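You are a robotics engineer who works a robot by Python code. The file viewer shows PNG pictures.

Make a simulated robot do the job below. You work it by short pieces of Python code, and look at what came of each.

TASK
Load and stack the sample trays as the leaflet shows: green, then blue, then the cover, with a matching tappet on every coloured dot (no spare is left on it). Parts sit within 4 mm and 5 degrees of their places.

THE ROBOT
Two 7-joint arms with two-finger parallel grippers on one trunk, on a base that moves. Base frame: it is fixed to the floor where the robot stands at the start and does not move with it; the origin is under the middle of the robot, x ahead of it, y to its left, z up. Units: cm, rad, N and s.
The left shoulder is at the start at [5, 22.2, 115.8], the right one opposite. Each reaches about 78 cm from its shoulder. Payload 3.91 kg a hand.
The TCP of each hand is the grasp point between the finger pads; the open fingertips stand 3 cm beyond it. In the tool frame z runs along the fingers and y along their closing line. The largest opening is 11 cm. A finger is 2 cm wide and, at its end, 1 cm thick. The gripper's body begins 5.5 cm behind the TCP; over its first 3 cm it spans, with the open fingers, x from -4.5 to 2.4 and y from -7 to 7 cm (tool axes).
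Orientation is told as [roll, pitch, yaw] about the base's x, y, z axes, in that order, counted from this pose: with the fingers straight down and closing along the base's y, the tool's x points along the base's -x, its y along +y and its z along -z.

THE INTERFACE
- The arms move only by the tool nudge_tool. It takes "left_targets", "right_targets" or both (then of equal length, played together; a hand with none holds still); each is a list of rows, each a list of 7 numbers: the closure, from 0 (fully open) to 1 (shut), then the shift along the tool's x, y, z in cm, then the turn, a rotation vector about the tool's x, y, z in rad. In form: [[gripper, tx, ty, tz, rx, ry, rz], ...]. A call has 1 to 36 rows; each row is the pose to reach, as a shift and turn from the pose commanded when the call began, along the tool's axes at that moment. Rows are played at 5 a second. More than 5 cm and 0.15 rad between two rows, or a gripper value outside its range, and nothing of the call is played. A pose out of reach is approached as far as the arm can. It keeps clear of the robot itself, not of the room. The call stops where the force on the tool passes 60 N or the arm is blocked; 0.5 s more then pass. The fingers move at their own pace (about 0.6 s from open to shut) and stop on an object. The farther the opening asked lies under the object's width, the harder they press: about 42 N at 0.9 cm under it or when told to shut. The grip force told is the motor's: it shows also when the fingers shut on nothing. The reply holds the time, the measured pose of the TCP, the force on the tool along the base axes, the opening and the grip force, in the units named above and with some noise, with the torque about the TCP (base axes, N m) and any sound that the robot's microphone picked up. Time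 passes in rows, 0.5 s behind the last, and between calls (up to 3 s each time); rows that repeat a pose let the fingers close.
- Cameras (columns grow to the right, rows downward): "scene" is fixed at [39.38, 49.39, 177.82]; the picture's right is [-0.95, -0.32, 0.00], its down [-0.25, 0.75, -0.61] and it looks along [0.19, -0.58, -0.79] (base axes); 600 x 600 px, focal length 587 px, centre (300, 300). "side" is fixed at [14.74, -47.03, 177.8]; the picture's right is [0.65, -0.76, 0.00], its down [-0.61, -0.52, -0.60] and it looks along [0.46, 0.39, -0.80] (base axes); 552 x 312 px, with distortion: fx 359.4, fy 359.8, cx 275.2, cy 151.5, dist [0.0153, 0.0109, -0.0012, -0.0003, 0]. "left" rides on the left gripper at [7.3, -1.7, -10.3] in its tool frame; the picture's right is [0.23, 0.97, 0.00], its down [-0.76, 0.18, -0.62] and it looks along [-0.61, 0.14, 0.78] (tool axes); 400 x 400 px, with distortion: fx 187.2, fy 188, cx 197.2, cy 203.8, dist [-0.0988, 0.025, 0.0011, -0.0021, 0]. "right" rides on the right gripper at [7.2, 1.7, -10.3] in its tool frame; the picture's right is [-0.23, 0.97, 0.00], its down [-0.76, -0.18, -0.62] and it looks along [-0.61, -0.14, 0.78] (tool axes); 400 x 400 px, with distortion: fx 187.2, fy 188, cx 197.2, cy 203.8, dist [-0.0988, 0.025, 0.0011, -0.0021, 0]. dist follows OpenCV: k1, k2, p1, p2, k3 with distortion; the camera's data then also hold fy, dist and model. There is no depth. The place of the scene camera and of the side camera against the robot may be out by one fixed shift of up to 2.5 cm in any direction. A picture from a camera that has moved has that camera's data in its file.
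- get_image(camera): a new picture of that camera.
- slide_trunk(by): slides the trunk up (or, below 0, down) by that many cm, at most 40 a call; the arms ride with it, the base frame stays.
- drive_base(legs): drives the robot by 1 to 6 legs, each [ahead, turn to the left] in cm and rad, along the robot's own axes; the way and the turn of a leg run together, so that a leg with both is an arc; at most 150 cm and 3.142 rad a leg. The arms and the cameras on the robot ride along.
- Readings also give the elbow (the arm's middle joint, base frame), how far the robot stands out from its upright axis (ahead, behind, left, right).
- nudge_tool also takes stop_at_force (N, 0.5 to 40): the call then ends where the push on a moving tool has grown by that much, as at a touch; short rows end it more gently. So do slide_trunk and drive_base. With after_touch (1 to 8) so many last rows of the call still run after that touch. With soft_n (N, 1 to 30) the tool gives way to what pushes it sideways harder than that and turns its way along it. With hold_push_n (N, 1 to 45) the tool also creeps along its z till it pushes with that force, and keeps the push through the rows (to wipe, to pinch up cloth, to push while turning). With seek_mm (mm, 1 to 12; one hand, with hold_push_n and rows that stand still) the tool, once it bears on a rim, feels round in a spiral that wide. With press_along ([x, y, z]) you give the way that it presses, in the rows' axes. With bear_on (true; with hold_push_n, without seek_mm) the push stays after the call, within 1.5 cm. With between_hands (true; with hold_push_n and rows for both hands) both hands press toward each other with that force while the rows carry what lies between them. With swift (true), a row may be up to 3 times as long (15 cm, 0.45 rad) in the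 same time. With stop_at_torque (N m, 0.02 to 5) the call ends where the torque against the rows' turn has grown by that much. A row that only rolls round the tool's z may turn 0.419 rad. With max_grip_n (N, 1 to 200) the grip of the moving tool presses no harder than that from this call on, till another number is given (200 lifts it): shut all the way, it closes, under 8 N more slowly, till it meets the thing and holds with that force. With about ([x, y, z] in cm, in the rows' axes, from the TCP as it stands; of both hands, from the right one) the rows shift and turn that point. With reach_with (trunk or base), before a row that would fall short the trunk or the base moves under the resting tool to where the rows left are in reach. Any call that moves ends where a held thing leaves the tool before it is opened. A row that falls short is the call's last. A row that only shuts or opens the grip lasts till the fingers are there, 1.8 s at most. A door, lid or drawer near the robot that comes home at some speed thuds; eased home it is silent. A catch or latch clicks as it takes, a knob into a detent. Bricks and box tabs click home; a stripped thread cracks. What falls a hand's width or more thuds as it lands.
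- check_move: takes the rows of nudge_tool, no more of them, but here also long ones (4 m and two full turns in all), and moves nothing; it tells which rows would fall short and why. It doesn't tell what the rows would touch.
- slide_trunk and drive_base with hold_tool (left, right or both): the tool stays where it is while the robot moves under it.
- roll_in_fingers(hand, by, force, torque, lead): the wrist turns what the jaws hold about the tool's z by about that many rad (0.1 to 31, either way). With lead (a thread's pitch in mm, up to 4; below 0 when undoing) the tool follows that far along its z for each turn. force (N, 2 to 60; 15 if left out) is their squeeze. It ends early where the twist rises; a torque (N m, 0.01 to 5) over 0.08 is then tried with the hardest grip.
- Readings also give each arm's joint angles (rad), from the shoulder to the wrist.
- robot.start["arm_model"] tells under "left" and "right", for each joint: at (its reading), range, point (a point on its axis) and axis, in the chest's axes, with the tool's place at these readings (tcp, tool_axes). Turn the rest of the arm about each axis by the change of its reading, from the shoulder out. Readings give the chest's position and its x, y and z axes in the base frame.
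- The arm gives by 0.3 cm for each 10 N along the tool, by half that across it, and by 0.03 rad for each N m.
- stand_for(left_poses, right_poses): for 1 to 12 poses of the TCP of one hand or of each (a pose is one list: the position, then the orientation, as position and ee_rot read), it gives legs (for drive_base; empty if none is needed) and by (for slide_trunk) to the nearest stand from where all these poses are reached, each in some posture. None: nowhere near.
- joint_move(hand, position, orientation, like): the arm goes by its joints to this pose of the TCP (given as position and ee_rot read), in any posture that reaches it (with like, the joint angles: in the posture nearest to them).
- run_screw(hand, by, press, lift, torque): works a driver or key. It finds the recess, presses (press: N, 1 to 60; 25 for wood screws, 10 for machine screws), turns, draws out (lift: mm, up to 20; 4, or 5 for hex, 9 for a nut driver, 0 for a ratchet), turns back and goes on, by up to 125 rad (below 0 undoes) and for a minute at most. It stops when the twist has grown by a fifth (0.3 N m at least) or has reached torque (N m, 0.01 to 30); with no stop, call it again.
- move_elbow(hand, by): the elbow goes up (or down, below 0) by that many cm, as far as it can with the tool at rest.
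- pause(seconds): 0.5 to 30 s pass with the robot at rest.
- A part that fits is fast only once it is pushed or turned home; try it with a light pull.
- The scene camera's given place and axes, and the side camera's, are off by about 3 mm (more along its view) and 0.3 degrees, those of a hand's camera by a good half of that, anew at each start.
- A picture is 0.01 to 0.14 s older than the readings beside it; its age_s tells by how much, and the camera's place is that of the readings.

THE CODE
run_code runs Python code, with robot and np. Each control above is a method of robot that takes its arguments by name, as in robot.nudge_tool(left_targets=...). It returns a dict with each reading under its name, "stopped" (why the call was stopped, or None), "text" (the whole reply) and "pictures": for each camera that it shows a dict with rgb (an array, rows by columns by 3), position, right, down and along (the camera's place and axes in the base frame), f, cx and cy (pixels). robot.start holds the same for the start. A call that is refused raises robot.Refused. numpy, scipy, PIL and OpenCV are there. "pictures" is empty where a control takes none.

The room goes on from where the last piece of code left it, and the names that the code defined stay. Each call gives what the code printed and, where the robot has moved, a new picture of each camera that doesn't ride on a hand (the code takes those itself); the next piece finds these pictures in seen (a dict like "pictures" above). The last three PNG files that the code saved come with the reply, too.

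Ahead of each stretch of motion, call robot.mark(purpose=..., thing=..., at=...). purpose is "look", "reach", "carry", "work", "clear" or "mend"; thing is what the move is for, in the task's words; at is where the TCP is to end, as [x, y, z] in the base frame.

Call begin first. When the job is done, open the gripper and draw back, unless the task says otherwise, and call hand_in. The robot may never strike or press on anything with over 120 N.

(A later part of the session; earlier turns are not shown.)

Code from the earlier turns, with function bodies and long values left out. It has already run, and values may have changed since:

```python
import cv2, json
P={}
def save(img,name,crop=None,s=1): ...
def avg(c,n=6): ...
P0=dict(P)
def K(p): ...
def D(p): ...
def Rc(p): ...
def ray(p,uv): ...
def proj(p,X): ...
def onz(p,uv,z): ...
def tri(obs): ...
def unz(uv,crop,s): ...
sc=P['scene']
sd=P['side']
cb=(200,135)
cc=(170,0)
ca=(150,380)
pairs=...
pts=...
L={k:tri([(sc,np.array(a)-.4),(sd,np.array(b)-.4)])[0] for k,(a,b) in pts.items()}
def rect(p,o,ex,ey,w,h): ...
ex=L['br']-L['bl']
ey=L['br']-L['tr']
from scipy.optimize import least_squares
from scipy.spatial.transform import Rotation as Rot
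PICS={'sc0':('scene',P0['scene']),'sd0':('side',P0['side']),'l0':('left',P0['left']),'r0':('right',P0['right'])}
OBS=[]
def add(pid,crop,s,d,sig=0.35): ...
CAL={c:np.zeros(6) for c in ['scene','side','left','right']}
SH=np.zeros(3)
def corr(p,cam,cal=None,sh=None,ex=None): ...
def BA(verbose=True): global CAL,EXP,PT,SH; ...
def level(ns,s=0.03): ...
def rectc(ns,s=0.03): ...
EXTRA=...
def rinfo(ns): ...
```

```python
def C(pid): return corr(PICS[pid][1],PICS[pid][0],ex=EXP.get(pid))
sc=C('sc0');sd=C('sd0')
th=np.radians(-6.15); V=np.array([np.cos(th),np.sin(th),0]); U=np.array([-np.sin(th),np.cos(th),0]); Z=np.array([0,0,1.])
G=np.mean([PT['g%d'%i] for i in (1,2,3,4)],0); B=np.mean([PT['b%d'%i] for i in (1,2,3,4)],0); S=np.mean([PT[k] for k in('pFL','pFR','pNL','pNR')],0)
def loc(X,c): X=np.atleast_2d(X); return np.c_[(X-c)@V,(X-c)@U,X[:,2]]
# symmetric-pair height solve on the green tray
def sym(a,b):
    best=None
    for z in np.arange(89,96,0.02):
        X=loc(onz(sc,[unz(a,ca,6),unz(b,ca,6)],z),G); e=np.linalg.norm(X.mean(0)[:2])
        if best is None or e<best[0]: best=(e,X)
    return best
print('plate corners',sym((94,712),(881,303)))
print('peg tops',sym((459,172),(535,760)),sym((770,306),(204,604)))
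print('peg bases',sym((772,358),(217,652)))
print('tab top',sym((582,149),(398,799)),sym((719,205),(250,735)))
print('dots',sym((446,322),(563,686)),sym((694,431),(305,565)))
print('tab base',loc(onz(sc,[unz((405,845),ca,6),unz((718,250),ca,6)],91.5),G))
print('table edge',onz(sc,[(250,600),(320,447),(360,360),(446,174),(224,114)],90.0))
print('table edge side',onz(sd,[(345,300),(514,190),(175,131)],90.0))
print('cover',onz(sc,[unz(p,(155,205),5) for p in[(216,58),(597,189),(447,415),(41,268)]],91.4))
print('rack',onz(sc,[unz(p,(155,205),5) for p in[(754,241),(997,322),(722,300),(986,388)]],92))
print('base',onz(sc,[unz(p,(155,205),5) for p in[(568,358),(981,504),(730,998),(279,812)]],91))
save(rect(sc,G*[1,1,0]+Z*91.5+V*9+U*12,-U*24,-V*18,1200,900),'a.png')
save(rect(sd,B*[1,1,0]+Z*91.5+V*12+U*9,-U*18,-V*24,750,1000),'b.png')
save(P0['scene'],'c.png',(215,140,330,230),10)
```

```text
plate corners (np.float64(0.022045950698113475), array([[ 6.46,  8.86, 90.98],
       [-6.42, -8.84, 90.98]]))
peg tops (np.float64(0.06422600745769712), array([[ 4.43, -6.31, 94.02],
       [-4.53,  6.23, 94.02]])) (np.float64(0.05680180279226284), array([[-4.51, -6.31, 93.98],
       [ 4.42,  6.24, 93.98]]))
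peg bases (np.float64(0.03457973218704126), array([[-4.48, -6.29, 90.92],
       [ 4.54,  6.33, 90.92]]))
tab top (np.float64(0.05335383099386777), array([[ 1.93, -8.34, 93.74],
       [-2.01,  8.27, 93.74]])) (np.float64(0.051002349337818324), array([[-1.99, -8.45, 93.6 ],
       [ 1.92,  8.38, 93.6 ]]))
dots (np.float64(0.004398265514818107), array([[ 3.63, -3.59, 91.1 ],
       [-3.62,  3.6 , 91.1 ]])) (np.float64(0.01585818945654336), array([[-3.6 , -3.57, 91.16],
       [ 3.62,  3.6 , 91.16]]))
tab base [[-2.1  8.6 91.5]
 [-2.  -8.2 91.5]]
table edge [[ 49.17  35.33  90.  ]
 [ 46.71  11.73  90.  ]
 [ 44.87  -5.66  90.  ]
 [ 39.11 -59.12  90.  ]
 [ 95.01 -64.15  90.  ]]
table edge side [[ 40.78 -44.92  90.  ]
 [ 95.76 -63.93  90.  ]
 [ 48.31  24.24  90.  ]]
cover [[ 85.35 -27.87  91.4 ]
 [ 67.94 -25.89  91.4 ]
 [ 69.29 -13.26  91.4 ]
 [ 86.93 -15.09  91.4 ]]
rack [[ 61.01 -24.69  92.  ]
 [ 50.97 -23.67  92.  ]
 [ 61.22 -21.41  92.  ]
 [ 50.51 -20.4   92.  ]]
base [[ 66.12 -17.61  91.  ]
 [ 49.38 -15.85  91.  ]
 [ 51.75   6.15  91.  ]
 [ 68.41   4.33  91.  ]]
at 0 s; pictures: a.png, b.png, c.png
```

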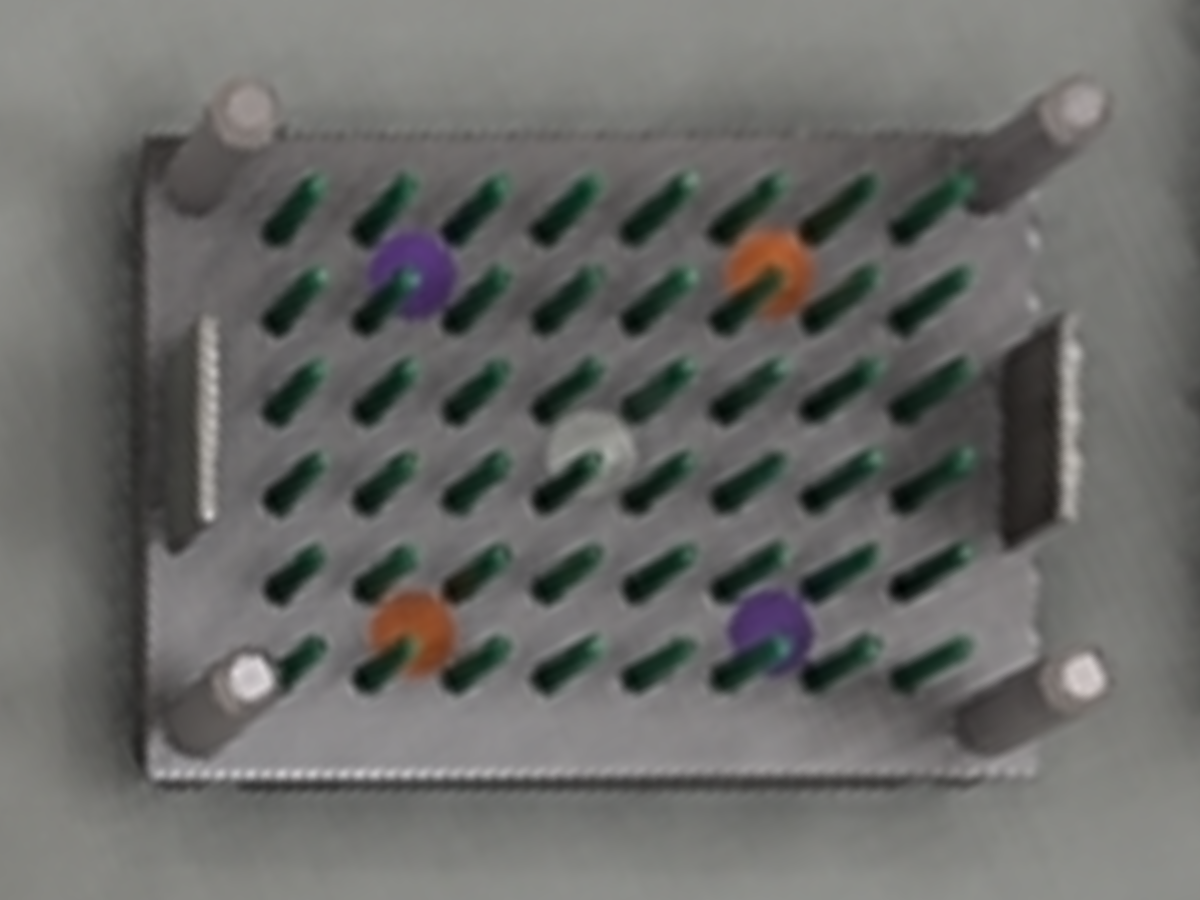

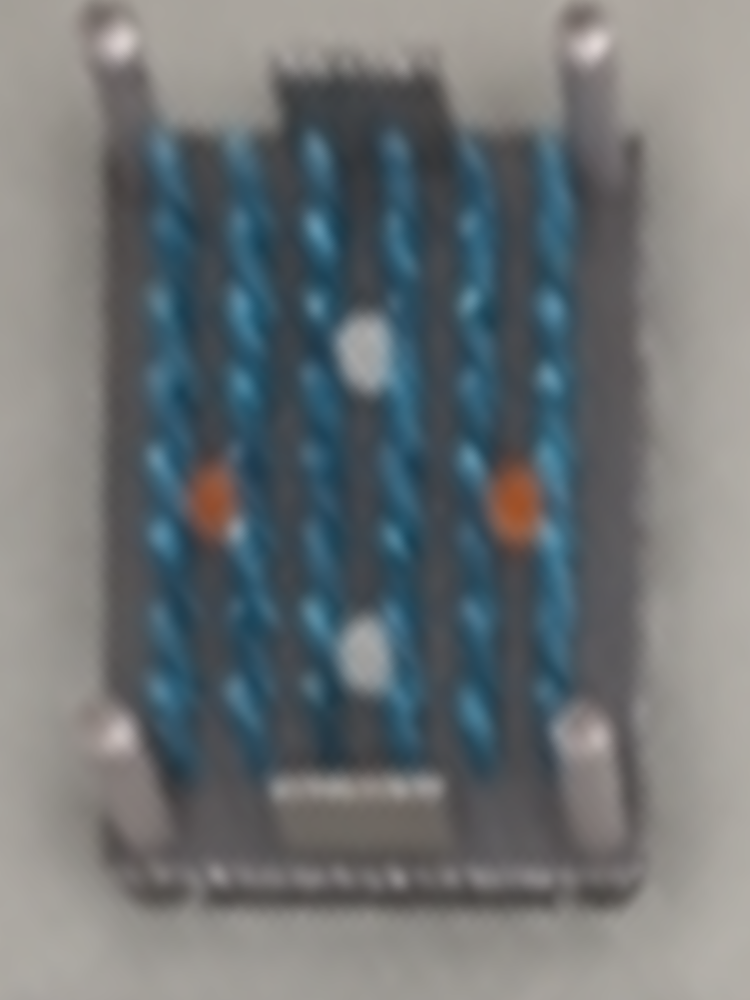

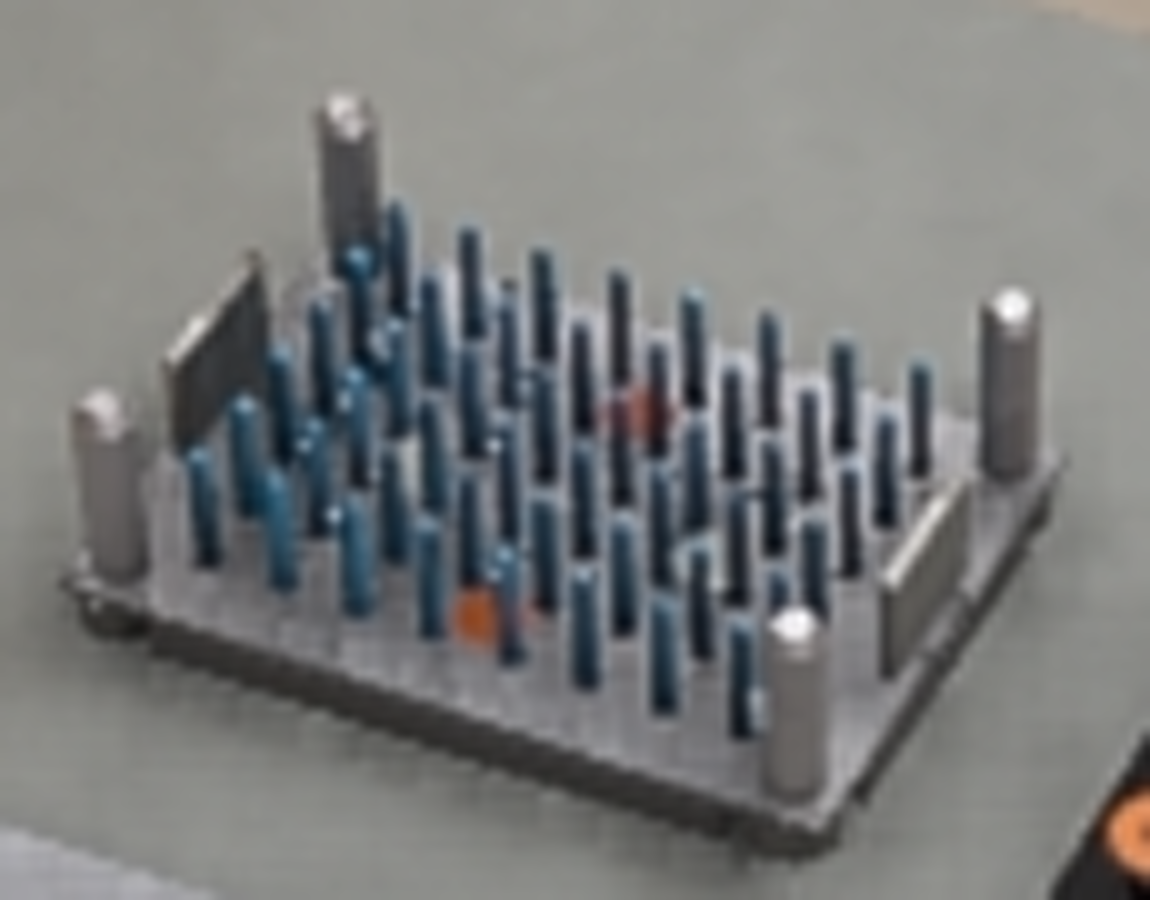

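```python
R0=np.diag([-1.,1,-1])
def Rrpy(rpy): return Rot.from_euler('xyz',rpy).as_matrix()@R0
def rpyR(R): return Rot.from_matrix(R@R0).as_euler('xyz')
def Ry(deg,pitch=0): return Rrpy([0,np.radians(pitch),np.radians(deg)])
def at(c,z): return np.array([c[0],c[1],z])
def pose(p,R): return [float(x) for x in p]+[float(x) for x in rpyR(R)]
KN=PT['knob']
for yw in (-6.15,173.85):
    Lp=[pose(at(G+8.35*U,95),Ry(yw)),pose(at(S+8.35*U,105),Ry(yw)),pose(at(B-8.35*V,95),Ry(yw+90))]
    Rp=[pose(at(G-8.35*U,95),Ry(yw)),pose(at(S-8.35*U,105),Ry(yw)),pose(at(B+8.35*V,95),Ry(yw+90)),pose(at(PT['N4'],97),Ry(yw)),pose(at(KN,97),Ry(yw))]
    try: print(robot.stand_for(left_poses=Lp,right_poses=Rp)['text'])
    except Exception as e: print(e)
    print(robot.stand_for(left_poses=Lp[:2],right_poses=Rp[:2])['text'])
r0=C('r0');l0=C('l0')
print('wheels',onz(r0,[(245,24),(213,14),(305,6)],5),onz(l0,[(232,17)],5))
print('legs',onz(r0,[(168,105),(325,91)],0),onz(l0,[(91,61),(250,120)],0))
save(P0['scene'],'a.png',(440,0,600,180),6)
save(P0['side'],'b.png',(0,0,276,312),4)
save(P0['scene'],'c.png',(340,170,600,600),3)
```

```text
legs: None
by: None
legs: [[22.5, 0.0]]
by: 0.0
legs: None
by: None
legs: [[22.5, 0.0]]
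by: 0.0
wheels [[ 14.48  -2.95   5.  ]
 [  7.14 -18.5    5.  ]
 [ 13.83  27.33   5.  ]] [[10.15 17.32  5.  ]]
legs [[ 44.48 -55.11   0.  ]
 [ 56.84  46.5    0.  ]] [[ 44.81 -54.24   0.  ]
 [ 55.59  46.07   0.  ]]
at 0 s; pictures: scene, side, a.png, b.png, c.png
```

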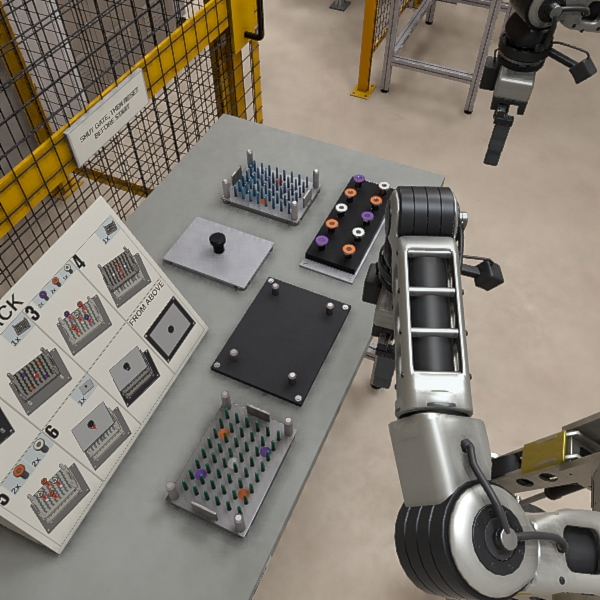

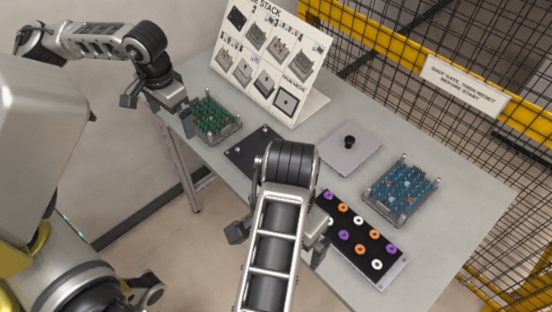

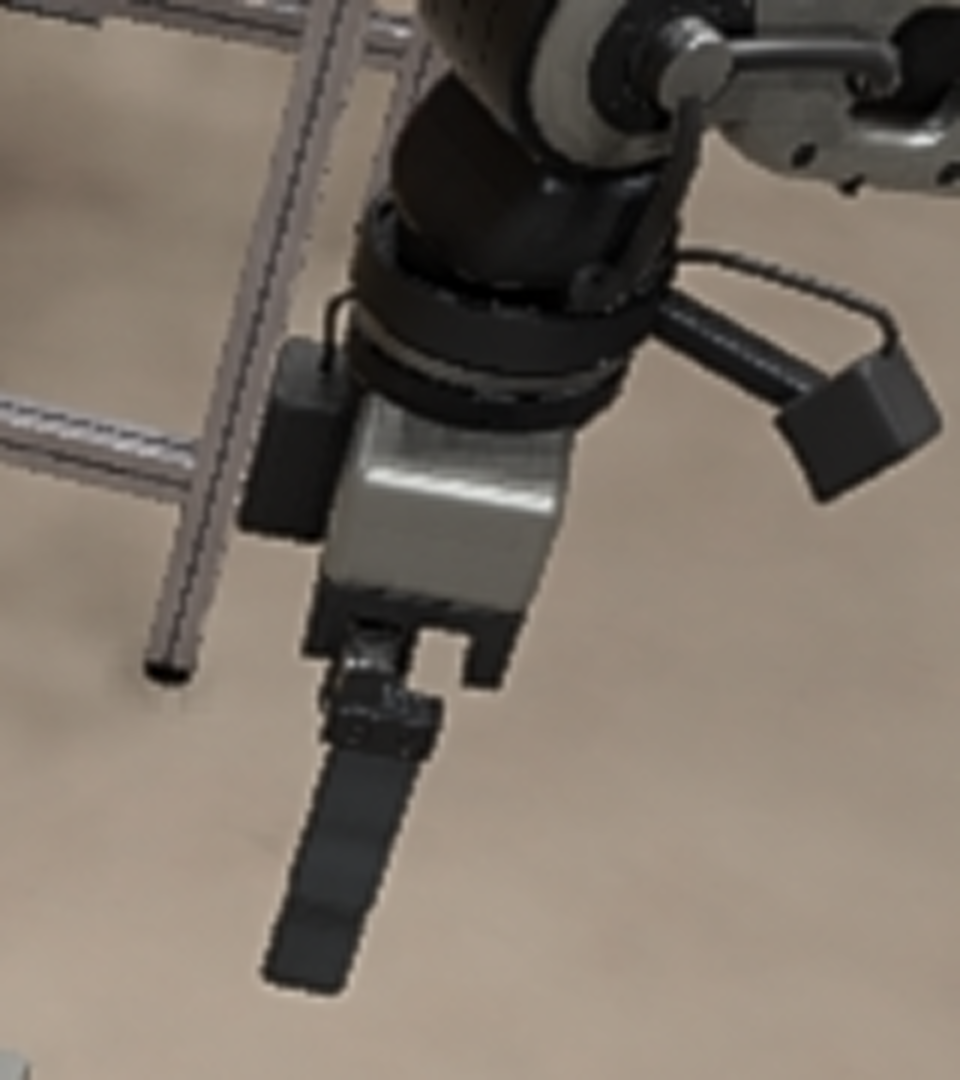

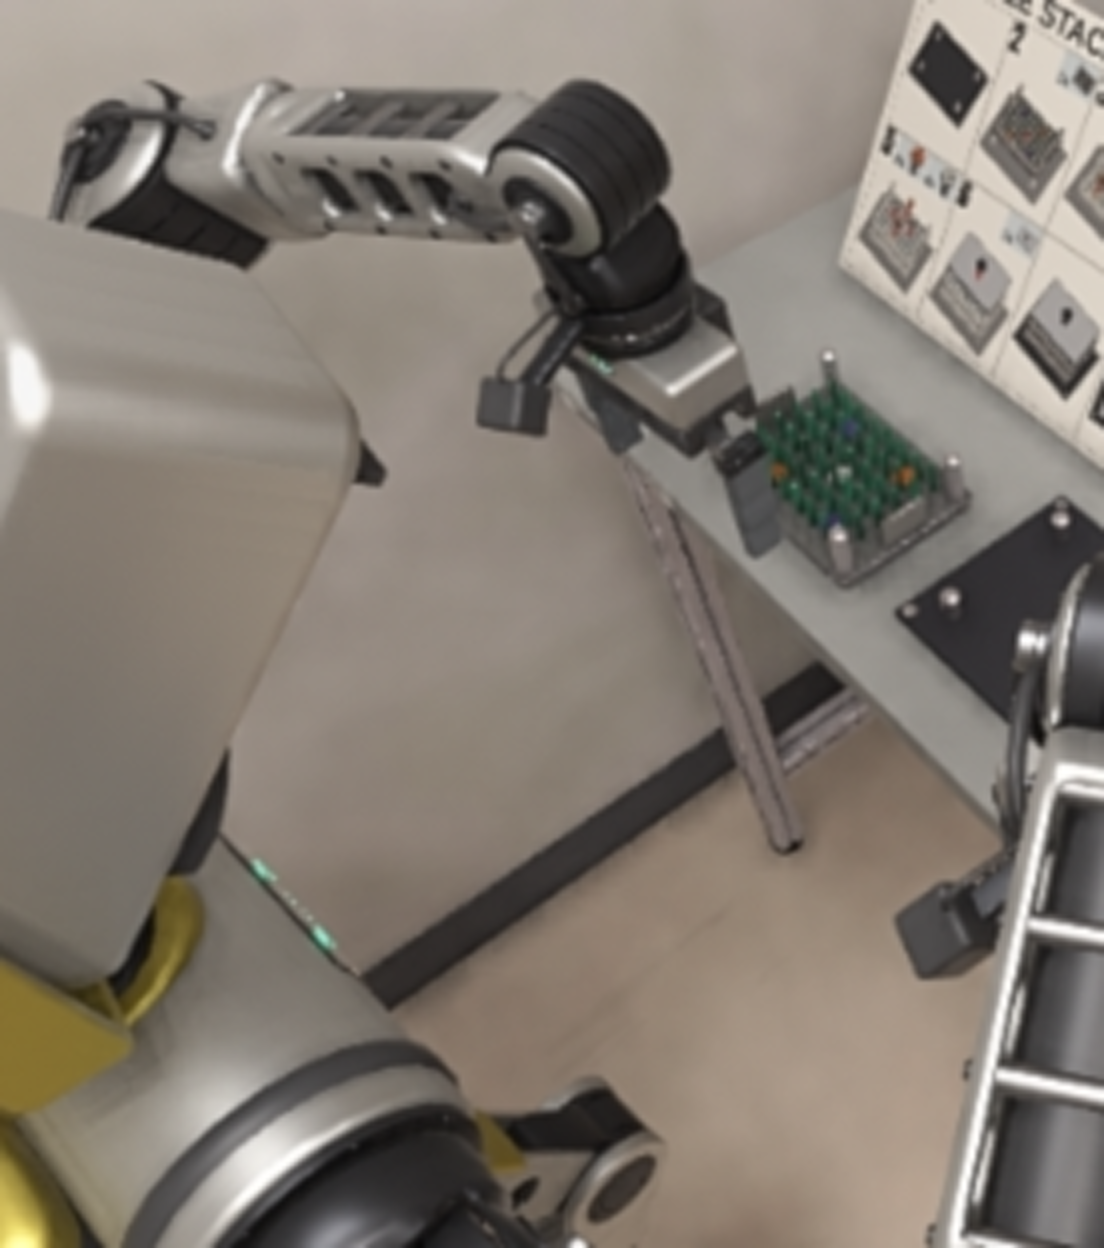

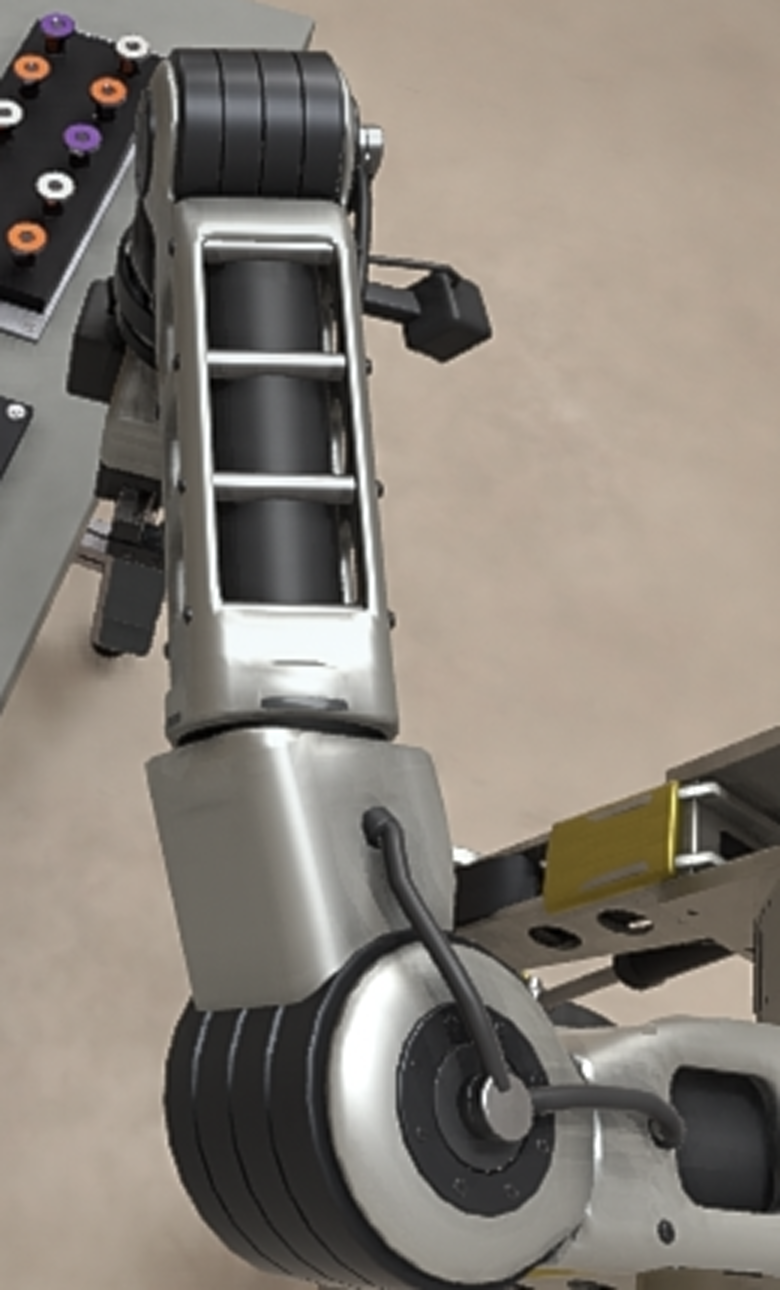

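```python
AM=robot.start['arm_model']
def rod(a,t):
    a=np.asarray(a,float);a=a/np.linalg.norm(a);Kx=np.array([[0,-a[2],a[1]],[a[2],0,-a[0]],[-a[1],a[0],0]]);return np.eye(3)+np.sin(t)*Kx+(1-np.cos(t))*Kx@Kx
def fk(h,q):
    m=AM[h];R=np.eye(3);t=np.zeros(3);ps=[];ax=[]
    for i in range(7):
        p=np.array(m['point'][i]);a=np.array(m['axis'][i]);ps.append(R@p+t);ax.append(R@a)
        Ri=rod(a,q[i]-m['at'][i]);t=t+R@(p-Ri@p);R=R@Ri
    return R@np.array(m['tcp'])+t,R@np.array(m['tool_axes']).T,np.array(ps),np.array(ax)
def ik(h,p,R,q0,it=60,mid=0.0):
    lo,hi=np.array(AM[h]['range']).T;q=np.array(q0,float)
    for k in range(it):
        P_,R_,ps,ax=fk(h,q)
        e=np.r_[(p-P_)/20,Rot.from_matrix(R@R_.T).as_rotvec()]
        J=np.vstack([np.cross(ax,P_-ps).T/20,ax.T])
        m=np.minimum(q-lo,hi-q);g=np.where(q-lo<hi-q,1,-1)*np.clip(0.45-m,0,1)
        w=np.clip(m/0.2,0.05,1)
        Jp=(w[:,None]*J.T)@np.linalg.inv(J@(w[:,None]*J.T)+1e-3*np.eye(6))
        dq=Jp@e+(np.eye(7)-np.linalg.pinv(J)@J)@g*(0.5 if k<it-12 else 0)
        dq*=min(1,0.3/np.abs(dq).max()) if np.abs(dq).max()>0 else 1
        q=np.clip(q+dq,lo,hi)
    P_,R_,ps,ax=fk(h,q)
    err=np.linalg.norm(p-P_)+20*np.linalg.norm(Rot.from_matrix(R@R_.T).as_rotvec())
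    return q,err,np.minimum(q-lo,hi-q),ps
def tochest(st,p,R):
    x,y,hd,z=st;Rz=rod([0,0,1],np.radians(hd));return Rz.T@(p-[x,y,z]),Rz.T@R
def seed(h,yawrel):
    q=np.array([1.3,0.7,-1.0 if h=='left' else 1.0,1.2,-0.8 if h=='left' else -0.8,1.5,0]);return q
for h in('left','right'):
    p,R,ps,ax=fk(h,np.zeros(7));print(h,p,ps[3],ps[5],R.round(2).tolist(),ax.round(2).tolist())
```

```text
left [  4.99  22.23 -77.56] [  7.    22.23 -29.76] [  5.    22.24 -58.56] [[-1.0, 0.0, -0.0], [0.0, 1.0, -0.0], [0.0, -0.0, -1.0]] [[0.0, -1.0, 0.0], [1.0, 0.0, -0.0], [0.0, -0.0, 1.0], [-0.0, -1.0, -0.0], [0.0, -0.0, 1.0], [-0.0, -1.0, -0.0], [0.0, 0.0, 1.0]]
right [  5.   -22.23 -77.57] [  7.   -22.22 -29.77] [  5.   -22.21 -58.57] [[-1.0, -0.0, 0.0], [-0.0, 1.0, -0.0], [-0.0, -0.0, -1.0]] [[0.0, -1.0, 0.0], [-1.0, 0.0, -0.0], [0.0, -0.0, -1.0], [0.0, -1.0, 0.0], [0.0, -0.0, -1.0], [0.0, -1.0, 0.0], [0.0, -0.0, -1.0]]
at 0 s; pictures: none, as the robot has not moved
```

```python
import warnings; warnings.filterwarnings('ignore')
PH=np.radians(np.arange(-180,180,5))
def aik(h,p,R,flip=True):
    s=1 if h=='left' else -1
    Sh=np.array([5,22.22*s,0]);W=p-19*R[:,2];d=W-Sh;L_=np.linalg.norm(d)
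    e=np.array([2,0,-29.76]);f=np.array([-2,0,-28.8]);a=np.linalg.norm(e);b=np.linalg.norm(f)
    c=(L_**2-a*a-b*b)/(2*a*b)
    if abs(c)>=1: return None
    q4=np.arccos(c)+np.arctan2(2,29.76)+np.arctan2(2,28.8)
    R4=rod([0,-1,0],q4);w=e+R4@f
    Ra=Rot.align_vectors([d],[w])[0]
    Ru=Rot.from_rotvec(PH[:,None]*d/L_)*Ra
    an=Ru.as_euler('YXZ');q1=-an[:,0];q2=s*an[:,1];q3=s*an[:,2]
    Rw=(Ru*Rot.from_matrix(R4)).inv()*Rot.from_matrix(R@R0)
    bn=Rw.as_euler('ZYZ')  # middle >=0 -> q6<=0
    wr=lambda x:(x+np.pi)%(2*np.pi)-np.pi
    if flip: q5=wr(s*(bn[:,0]+np.pi));q6=bn[:,1];q7=wr(s*(bn[:,2]+np.pi))
    else: q5=s*bn[:,0];q6=-bn[:,1];q7=s*bn[:,2]
    Q=np.c_[q1,q2,q3,np.full(len(PH),q4),q5,q6,q7]
    Q2=Q.copy();Q2[:,0]=wr(q1+np.pi);Q2[:,1]=wr(np.pi-q2);Q2[:,2]=wr(q3+np.pi)
    Q=np.r_[Q,Q2];E=np.tile(Sh+Ru.apply(e),(2,1))
    lo,hi=np.array(AM[h]['range']).T
    return Q,np.minimum(Q-lo,hi-Q),E
for h in('left','right'):
    p,R,_,_=fk(h,AM[h]['at']);Q,M,E=aik(h,p,R);i=np.argmin(np.abs(Q-AM[h]['at']).sum(1));print(Q[i],AM[h]['at'])
def marg(h,st,p,R,flip=True,ret=False):
    o=aik(h,*tochest(st,p,R),flip)
    if o is None: return -1
    Q,M,E=o;M=M.copy();M[:,3]=np.minimum(M[:,3],Q[:,3]-0.45)
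    m=M.min(1);m[(E[:,2]+st[3]<100)]=-1
    i=np.argmax(m)
    return (m[i],Q[i].round(2),E[i].round(0)) if ret else m[i]
def best(cases,xs=(20,23,26),ys=range(-36,13,3),hs=range(-50,21,10),zs=(116,123),n=6):
    out=[]
    for x in xs:
      for y in ys:
        for hd in hs:
          for z in zs:
            st=(x,y,hd,z);m=9
            for c in cases:
                m=min(m,marg(c[0],st,c[1],c[2]))
                if m<-0.1:break
            out.append((round(m,2),st))
    out.sort(reverse=True);return out[:n]
yw=173.85
green=[('right',at(G-8.35*U,95),Ry(yw)),('left',at(G+8.35*U,95),Ry(yw)),('left',at(S+8.35*U,102),Ry(yw)),('right',at(S-8.35*U,102),Ry(yw))]
place=[('left',at(S+8.35*U,106),Ry(yw)),('right',at(S-8.35*U,106),Ry(yw))]
blueCW=[('left',at(B-8.35*V,95),Ry(yw+90)),('right',at(B+8.35*V,95),Ry(yw+90))]
blueCCW=[('left',at(B+8.35*V,95),Ry(yw-90)),('right',at(B-8.35*V,95),Ry(yw-90))]
print('green',best(green));print('CW',best(blueCW+place));print('CCW',best(blueCCW+place));print('all',best(blueCW+green))
```

```text
[ 2.02  0.41 -1.46  1.61 -1.14  1.83 -1.86] [2.0176, 0.41294, -1.45718, 1.61111, -1.13673, 1.83102, -1.86]
[-0.05  2.23  0.51  1.81 -0.81  1.76 -2.64] [-0.06266, 2.21849, 0.52971, 1.80642, -0.8224, 1.76959, -2.62724]
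green [(np.float64(0.45), (20, 9, 0, 116)), (np.float64(0.45), (20, 6, 0, 116)), (np.float64(0.44), (20, 6, 0, 123)), (np.float64(0.44), (20, 3, 0, 116)), (np.float64(0.43), (20, 9, 0, 123)), (np.float64(0.43), (20, 3, 0, 123))]
CW [(np.float64(0.23), (26, -33, 10, 123)), (np.float64(0.22), (26, -33, 10, 116)), (np.float64(0.22), (23, -27, 0, 123)), (np.float64(0.22), (23, -27, 0, 116)), (np.float64(0.21), (26, -27, 0, 123)), (np.float64(0.2), (23, -33, 10, 116))]
CCW [(np.float64(-0.01), (26, -24, -20, 116)), (np.float64(-0.02), (26, -24, -20, 123)), (np.float64(-0.04), (26, -18, -30, 116)), (np.float64(-0.04), (26, -30, -10, 123)), (np.float64(-0.04), (26, -30, -10, 116)), (np.float64(-0.07), (26, -36, 0, 116))]
all [(np.float64(-0.1), (26, -30, 20, 123)), (np.float64(-0.1), (20, -27, 0, 123)), (np.float64(-0.11), (26, -3, -30, 116)), (np.float64(-0.11), (26, -18, 0, 116)), (np.float64(-0.11), (26, -24, 10, 123)), (np.float64(-0.11), (20, -21, 0, 116))]
at 0 s; pictures: none, as the robot has not moved
```

```python
yw=-6.15
cases={'gL':('left',at(G+8.35*U,95),Ry(yw)),'gR':('right',at(G-8.35*U,95),Ry(yw)),'gRup':('right',at(G-8.35*U,102),Ry(yw)),'sL':('left',at(S+8.35*U,100),Ry(yw)),'sR':('right',at(S-8.35*U,100),Ry(yw)),
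'N0':('right',at(PT['N0'],97),Ry(-30)),'N4':('right',at(PT['N4'],97),Ry(-45)),'F0':('right',at(PT['F0'],97),Ry(-6)),'blue':('right',at(B-8.35*V,95),Ry(yw-90)),'knob':('right',at(KN,97),Ry(yw-90)),'top':('right',at(S,110),Ry(yw)),'dot':('right',at(S+3.6*U+3.6*V,100),Ry(yw))}
for st in [(18,0,0,115.85),(20,0,0,115.85),(22,0,0,115.85),(20,2,8,115.85)]:
    print(st,{k:round(float(marg(c[0],st,c[1],c[2])),2) for k,c in cases.items()})
st=(20,0,0,115.85)
for k,c in cases.items(): print(k,marg(c[0],st,c[1],c[2],ret=True))
# emulate with check_move
CMD={h:(np.array(robot.start[h+'_position'],float),Rrpy(robot.start[h+'_ee_rot'])) for h in('left','right')}
def row(h,p,R,g,base=None):
    p0,Rr=base or CMD[h]
    return [float(g)]+[float(x) for x in Rr.T@(np.array(p)-p0)]+[float(x) for x in Rot.from_matrix(Rr.T@R).as_rotvec()]
off=np.array([20,0,0])
Ls=[at(G+8.35*U,103),at(G+8.35*U,95),at(G+8.35*U,101),at(S+8.35*U,101),at(S+8.35*U,97)]
Rs=[p-16.7*U for p in Ls]
print(robot.check_move(left_targets=[row('left',p-off,Ry(yw),.9) for p in Ls],right_targets=[row('right',p-off,Ry(yw),.9) for p in Rs])['text'])
```

```text
(18, 0, 0, 115.85) {'gL': 0.58, 'gR': 0.33, 'gRup': 0.32, 'sL': 0.64, 'sR': 0.56, 'N0': 0.32, 'N4': 0.58, 'F0': 0.55, 'blue': 0.59, 'knob': 0.44, 'top': 0.58, 'dot': 0.63}
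(20, 0, 0, 115.85) {'gL': 0.49, 'gR': 0.34, 'gRup': 0.34, 'sL': 0.66, 'sR': 0.48, 'N0': 0.24, 'N4': 0.52, 'F0': 0.46, 'blue': 0.59, 'knob': 0.6, 'top': 0.6, 'dot': 0.64}
(22, 0, 0, 115.85) {'gL': 0.41, 'gR': 0.34, 'gRup': 0.34, 'sL': 0.67, 'sR': 0.4, 'N0': 0.16, 'N4': 0.46, 'F0': 0.38, 'blue': 0.58, 'knob': 0.61, 'top': 0.62, 'dot': 0.65}
(20, 2, 8, 115.85) {'gL': 0.62, 'gR': 0.57, 'gRup': 0.56, 'sL': 0.5, 'sR': 0.33, 'N0': 0.15, 'N4': 0.52, 'F0': 0.36, 'blue': 0.59, 'knob': 0.59, 'top': 0.54, 'dot': 0.64}
gL (np.float64(0.49420470378778125), array([ 1.59,  1.12, -1.66,  2.02, -1.59,  1.5 , -2.35]), array([20., 48.,  0.]))
gR (np.float64(0.33635681795204114), array([ 1.52, -0.07, -1.57,  1.48, -1.62,  1.57, -1.49]), array([ 35., -18.,  -2.]))
gRup (np.float64(0.3350297472731401), array([ 1.72, -0.07, -1.56,  1.46, -1.42,  1.59, -1.5 ]), array([ 34., -18.,   4.]))
sL (np.float64(0.6565095009223203), array([ 1.9 ,  0.32, -1.85,  1.77, -1.29,  1.35, -1.87]), array([32., 30.,  9.]))
sR (np.float64(0.47774699721389124), array([ 2.05,  0.69, -2.02,  2.04, -1.29,  1.3 , -1.81]), array([ 27., -40.,  10.]))
N0 (np.float64(0.23862532141845927), array([ 2.1 ,  1.19, -2.16,  2.27, -1.48,  1.38, -1.6 ]), array([ 16., -49.,   5.]))
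N4 (np.float64(0.5175587413506235), array([ 0.2 ,  1.99, -0.51,  2.  , -1.29,  1.15, -2.14]), array([  4., -50.,  11.]))
F0 (np.float64(0.4623102493611424), array([ 1.98,  1.09, -2.05,  2.05, -1.46,  1.39, -2.13]), array([ 19., -48.,   5.]))
blue (np.float64(0.5933674510522335), array([ 1.8 ,  1.16, -1.94,  1.58, -1.48,  1.41, -1.06]), array([ 19., -49.,   2.]))
knob (np.float64(0.6021383870464017), array([ 1.76,  0.46, -1.94,  1.06, -1.28,  1.4 , -0.92]), array([ 32., -34.,   4.]))
top (np.float64(0.6029866323192559), array([ 2.24,  0.4 , -1.93,  1.78, -0.98,  1.4 , -1.82]), array([ 28., -32.,  17.]))
dot (np.float64(0.6390018134922835), array([ 1.88,  0.3 , -1.86,  1.65, -1.28,  1.37, -1.76]), array([ 33., -29.,   8.]))
right hand would fall short: row 1, 2, 3, 4 (row 1: joint 2 at its end (1 is at the shoulder); short by 21.5 cm and 0.035 rad; another posture of the arm reaches the last pose; with reach_with the robot looks for a place from which the rows are in reach)
at 0 s; pictures: scene, side
```

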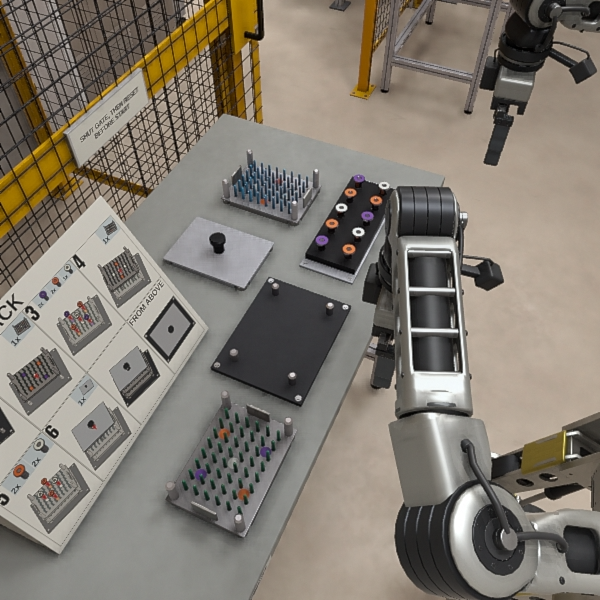

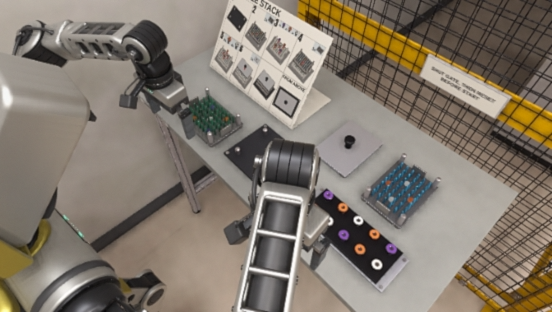

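```python
robot.mark(purpose='reach',thing='green tray',at=[59.9,6.4,117.4])
r=robot.drive_base(legs=[[20,0]]);print(r['text'])
LAST=r
def snap(c,pid,n=5):
    p=avg(c,n);PICS[pid]=(c,p);return p
save(snap('left','l1'),'l.png',(0,0,400,260),3.5)
save(snap('right','r1'),'r.png',(0,0,400,260),3.5)
```

```text
time: 1.9
left_position: [59.85, 6.49, 117.44]
left_ee_rot: [0.002, -0.001, 0.002]
left_force: [0.9, 0.8, 0.3]
left_ft_torque: [-0.03, 0.01, -0.01]
left_opening: 11.01
left_finger_force: 0.0
left_joint angles: [2.018, 0.412, -1.457, 1.611, -1.136, 1.831, -1.861]
left_elbow: [50.24, 32.3, 128.17]
right_position: [52.92, -32.87, 122.33]
right_ee_rot: [0.0, -0.001, 0.0]
right_force: [0.7, 0.0, 1.1]
right_ft_torque: [0.01, -0.01, 0.0]
right_opening: 11.02
right_finger_force: 0.0
right_joint angles: [-0.063, 2.218, 0.529, 1.806, -0.822, 1.77, -2.627]
right_elbow: [27.95, -45.26, 134.31]
trunk travel left (down, up): [-40.0, 8.2]
robot x, y, heading: [19.68, -0.02, -0.003]
stands out: [44.4, 29.3, 38.5, 52.7]
chest position: [20.05, 0.09, 115.82]
chest axes: [[1.0, 0.0, -0.0003], [0.0, 1.0, 0.0], [0.0003, 0.0, 1.0]]
at 2 s; pictures: scene, side, l.png, r.png
```

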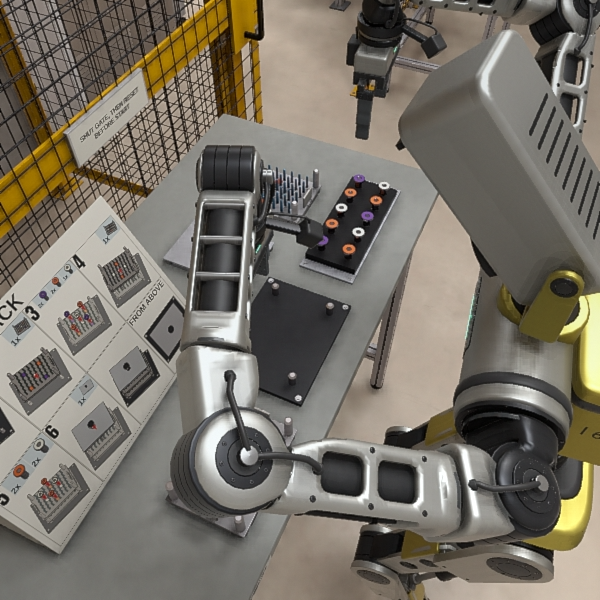

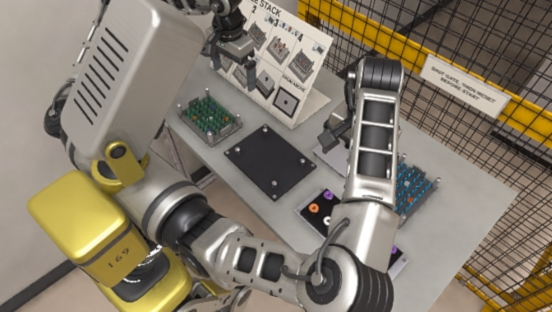

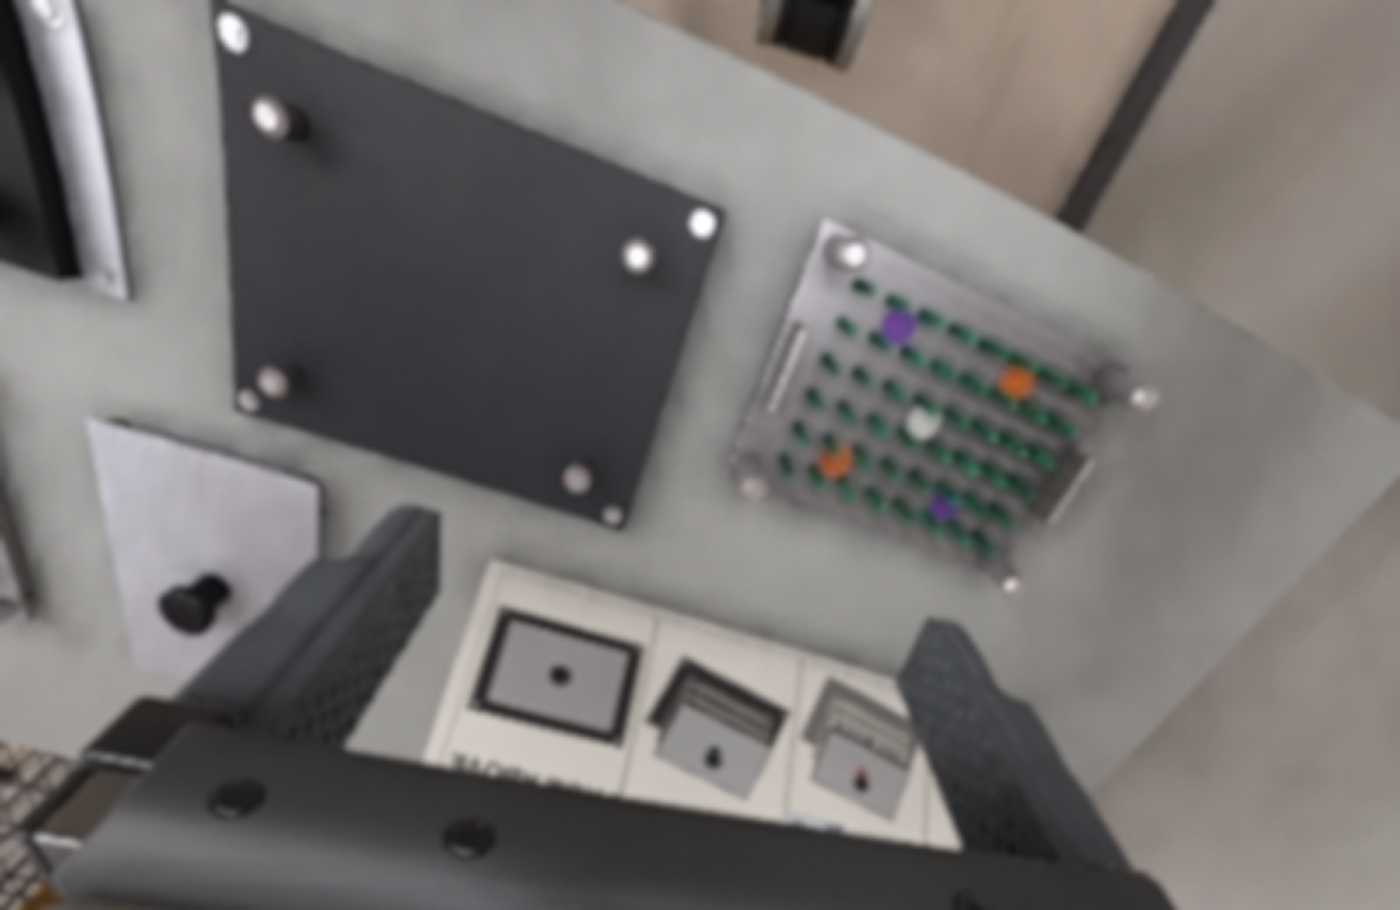

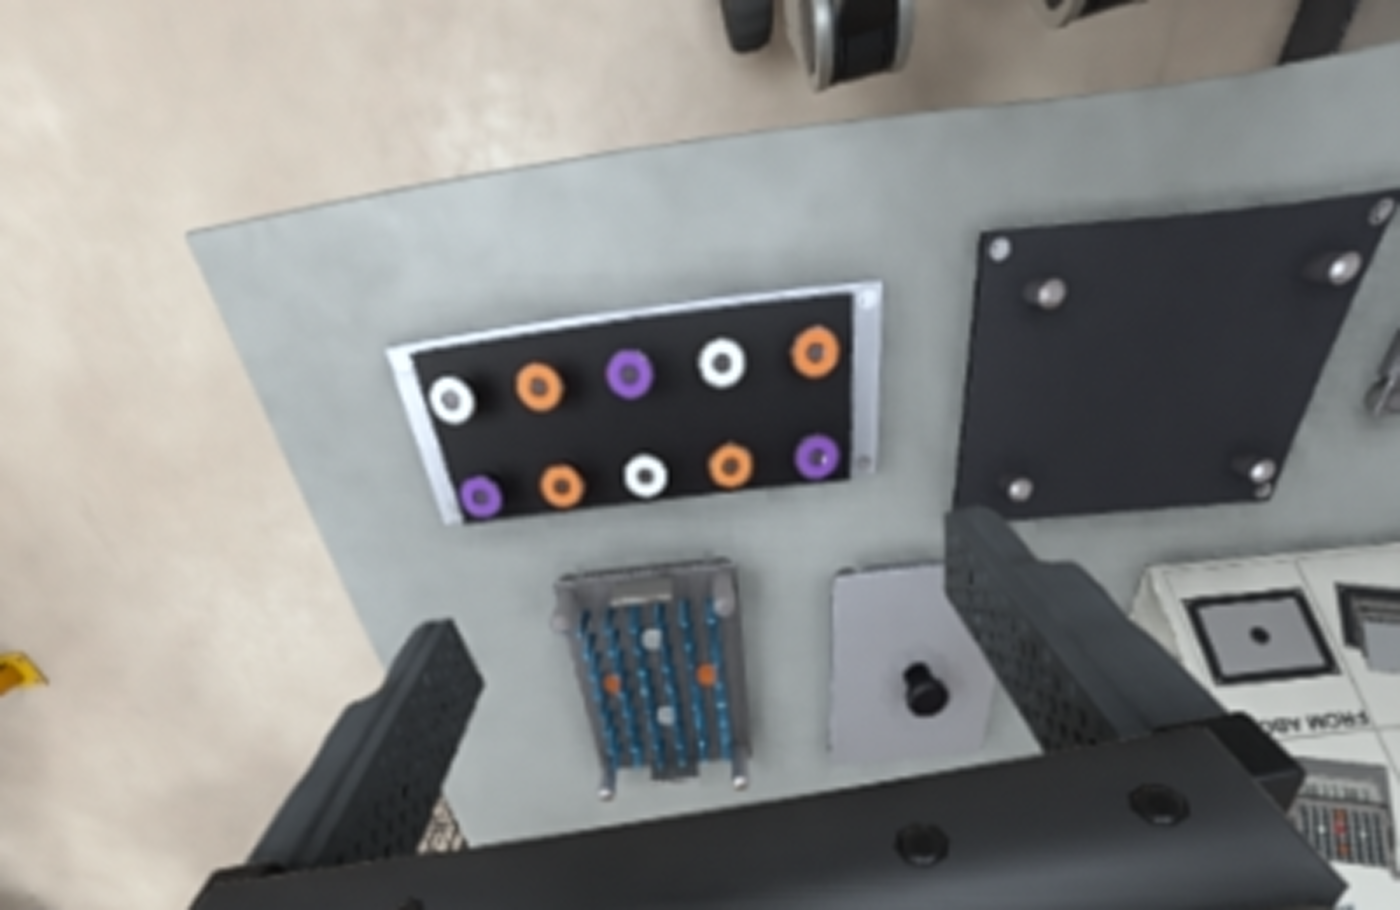

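```python
add('l1',(0,0),3.5,{'pNR':(267,115),'pNL':(637,256),'pFR':(271,382),'pFL':(576,479),'sNR':(232,32),'sNL':(702,223),'sFR':(248,400),'sFL':(612,515),'g2':(853,253),'g3':(1145,397),'g1':(752,486),'g4':(1011,585),
 'dNR':(898,327),'dNL':(1016,382),'dC':(922,423),'dFR':(835,461),'dFL':(941,509)},0.4)
add('r1',(0,0),3.5,{'N4':(451,400),'N3':(539,387),'N2':(629,374),'N1':(722,363),'N0':(815,352),'F4':(481,497),'F3':(562,486),'F2':(645,476),'F1':(731,466),'F0':(817,457),'pNR':(1051,293),'pNL':(1346,267),'pFR':(1020,490),'pFL':(1263,470),'sNR':(999,248),'sNL':(1382,211),
 'b2':(605,794),'b1':(740,783),'knob':(928,696),'eN':(652,638),'eF':(666,716),'eR':(612,684),'eL':(707,675)},0.4)
add('sc0',ca,6,{'dFR':(446,322),'dNL':(563,686),'dNR':(694,431),'dFL':(305,565),'dC':(500,499)})
add('sd0',cc,4,{'eL':(875,731),'eF':(946,733),'eN':(885,797),'eR':(961,798),'dFR':(226,476),'dNL':(98,471),'dC':(165,473),'dFL':(171,429)},0.5)
EXTRA+=[level(['dFR','dNL','dNR','dFL','dC','eL','eR','eN','eF'])]
BA()
for k,v in PT.items(): print(k,v)
for ns in (['g1','g2','g3','g4'],['b1','b2','b3','b4'],['pFL','pFR','pNR','pNL'],['dFR','dNR','dNL','dFL']): rinfo(ns)
MOUNT={}
for h,pid in(('left','l1'),('right','r1')):
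    p=PICS[pid][1];Rt=Rrpy(LAST[h+'_ee_rot']);pt=np.array(LAST[h+'_position'])
    print(h,Rt.T@(p['position']-pt),Rc(p)@Rt)
def toolcam(h):
    s=1 if h=='left' else -1
    pid='l1' if h=='left' else 'r1';p=dict(PICS[pid][1]);Rt=Rrpy(LAST[h+'_ee_rot'])
    p['position']=Rt.T@(p['position']-np.array(LAST[h+'_position']));p['right'],p['down'],p['along']=Rc(p)@Rt
    return p
TC={h:toolcam(h) for h in('left','right')}
for h in TC: print(h,(proj(corr(TC[h],h),[[1,-5.5,3],[-1,-5.5,3],[1,5.5,3],[-1,5.5,3]])+.5)*3.5-.5)
save(PICS['r1'][1],'a.png',(250,130,400,260),8)
save(PICS['r1'][1],'b.png',(50,160,170,270),8)
```

```text
sc0 rms 0.20 []
sd0 rms 0.33 []
l0 rms 0.23 []
r0 rms 0.15 []
l1 rms 0.33 [('dFL', array([ 0.5, -1. ]))]
r1 rms 0.19 []
shift [-1.42 -0.18 -1.26]
scene [-0.01  0.12  0.48] [-0.29 -0.18 -0.  ]
side [-0.03 -0.07 -0.44] [ 0.02 -0.03  0.03]
left [-0.02  0.12 -0.07] [ 0.11 -0.09  0.01]
right [-0.01 -0.1   0.07] [0.07 0.01 0.04]
F0 [ 58.54 -26.8   94.44]
F1 [ 57.99 -31.74  94.43]
F2 [ 57.45 -36.72  94.44]
F3 [ 56.9  -41.7   94.43]
F4 [ 56.33 -46.64  94.43]
N0 [ 52.99 -26.18  94.44]
N1 [ 52.45 -31.12  94.44]
N2 [ 51.88 -36.1   94.44]
N3 [ 51.35 -41.07  94.43]
N4 [ 50.8  -46.02  94.43]
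b1 [ 82.27 -35.78  95.47]
b2 [ 81.07 -46.6   95.47]
b3 [ 65.3  -44.85  95.47]
b4 [ 66.5  -34.03  95.48]
dC [58.44 18.86 91.46]
dFL [62.41 21.96 91.46]
dFR [61.56 14.91 91.47]
dNL [55.17 22.8  91.47]
dNR [54.42 15.69 91.47]
eF [ 77.38 -40.57  91.47]
eL [ 74.26 -36.61  91.47]
eN [ 70.08 -39.82  91.47]
eR [ 73.38 -43.84  91.47]
g1 [62.86 10.27 95.47]
g2 [52.1  11.47 95.48]
g3 [53.83 27.24 95.48]
g4 [64.61 26.05 95.46]
knob [ 77.53 -20.73  94.85]
pFL [65.26  1.45 93.26]
pFR [ 63.53 -14.31  93.25]
pNL [54.49  2.64 93.27]
pNR [ 52.76 -13.13  93.26]
sFL [67.68  3.59 91.18]
sFR [ 65.41 -16.81  91.18]
sNL [52.65  5.26 91.19]
sNR [ 50.38 -15.14  91.18]
['g1', 'g2', 'g3', 'g4'] c [58.35 18.76 95.47] sides 10.84 15.87 ang 173.68 83.71
['b1', 'b2', 'b3', 'b4'] c [ 73.78 -40.31  95.47] sides 10.89 15.87 ang -96.34 173.67
['pFL', 'pFR', 'pNR', 'pNL'] c [59.01 -5.84 93.26] sides 15.86 10.84 ang -96.28 173.71
['dFR', 'dNR', 'dNL', 'dFL'] c [58.39 18.84 91.47] sides 7.23 7.12 ang 173.56 83.57
left [  7.36  -1.8  -10.16] [[ 0.23  0.97  0.  ]
 [-0.76  0.18 -0.62]
 [-0.61  0.14  0.78]]
right [  7.19   1.65 -10.45] [[-0.23  0.97 -0.  ]
 [-0.76 -0.18 -0.62]
 [-0.61 -0.14  0.78]]
left [[455.66 519.34]
 [453.89 600.32]
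 [931.07 622.19]
 [896.78 688.55]]
right [[455.37 616.94]
 [489.61 684.17]
 [932.66 515.59]
 [933.94 596.85]]
at 2 s; pictures: a.png, b.png
```

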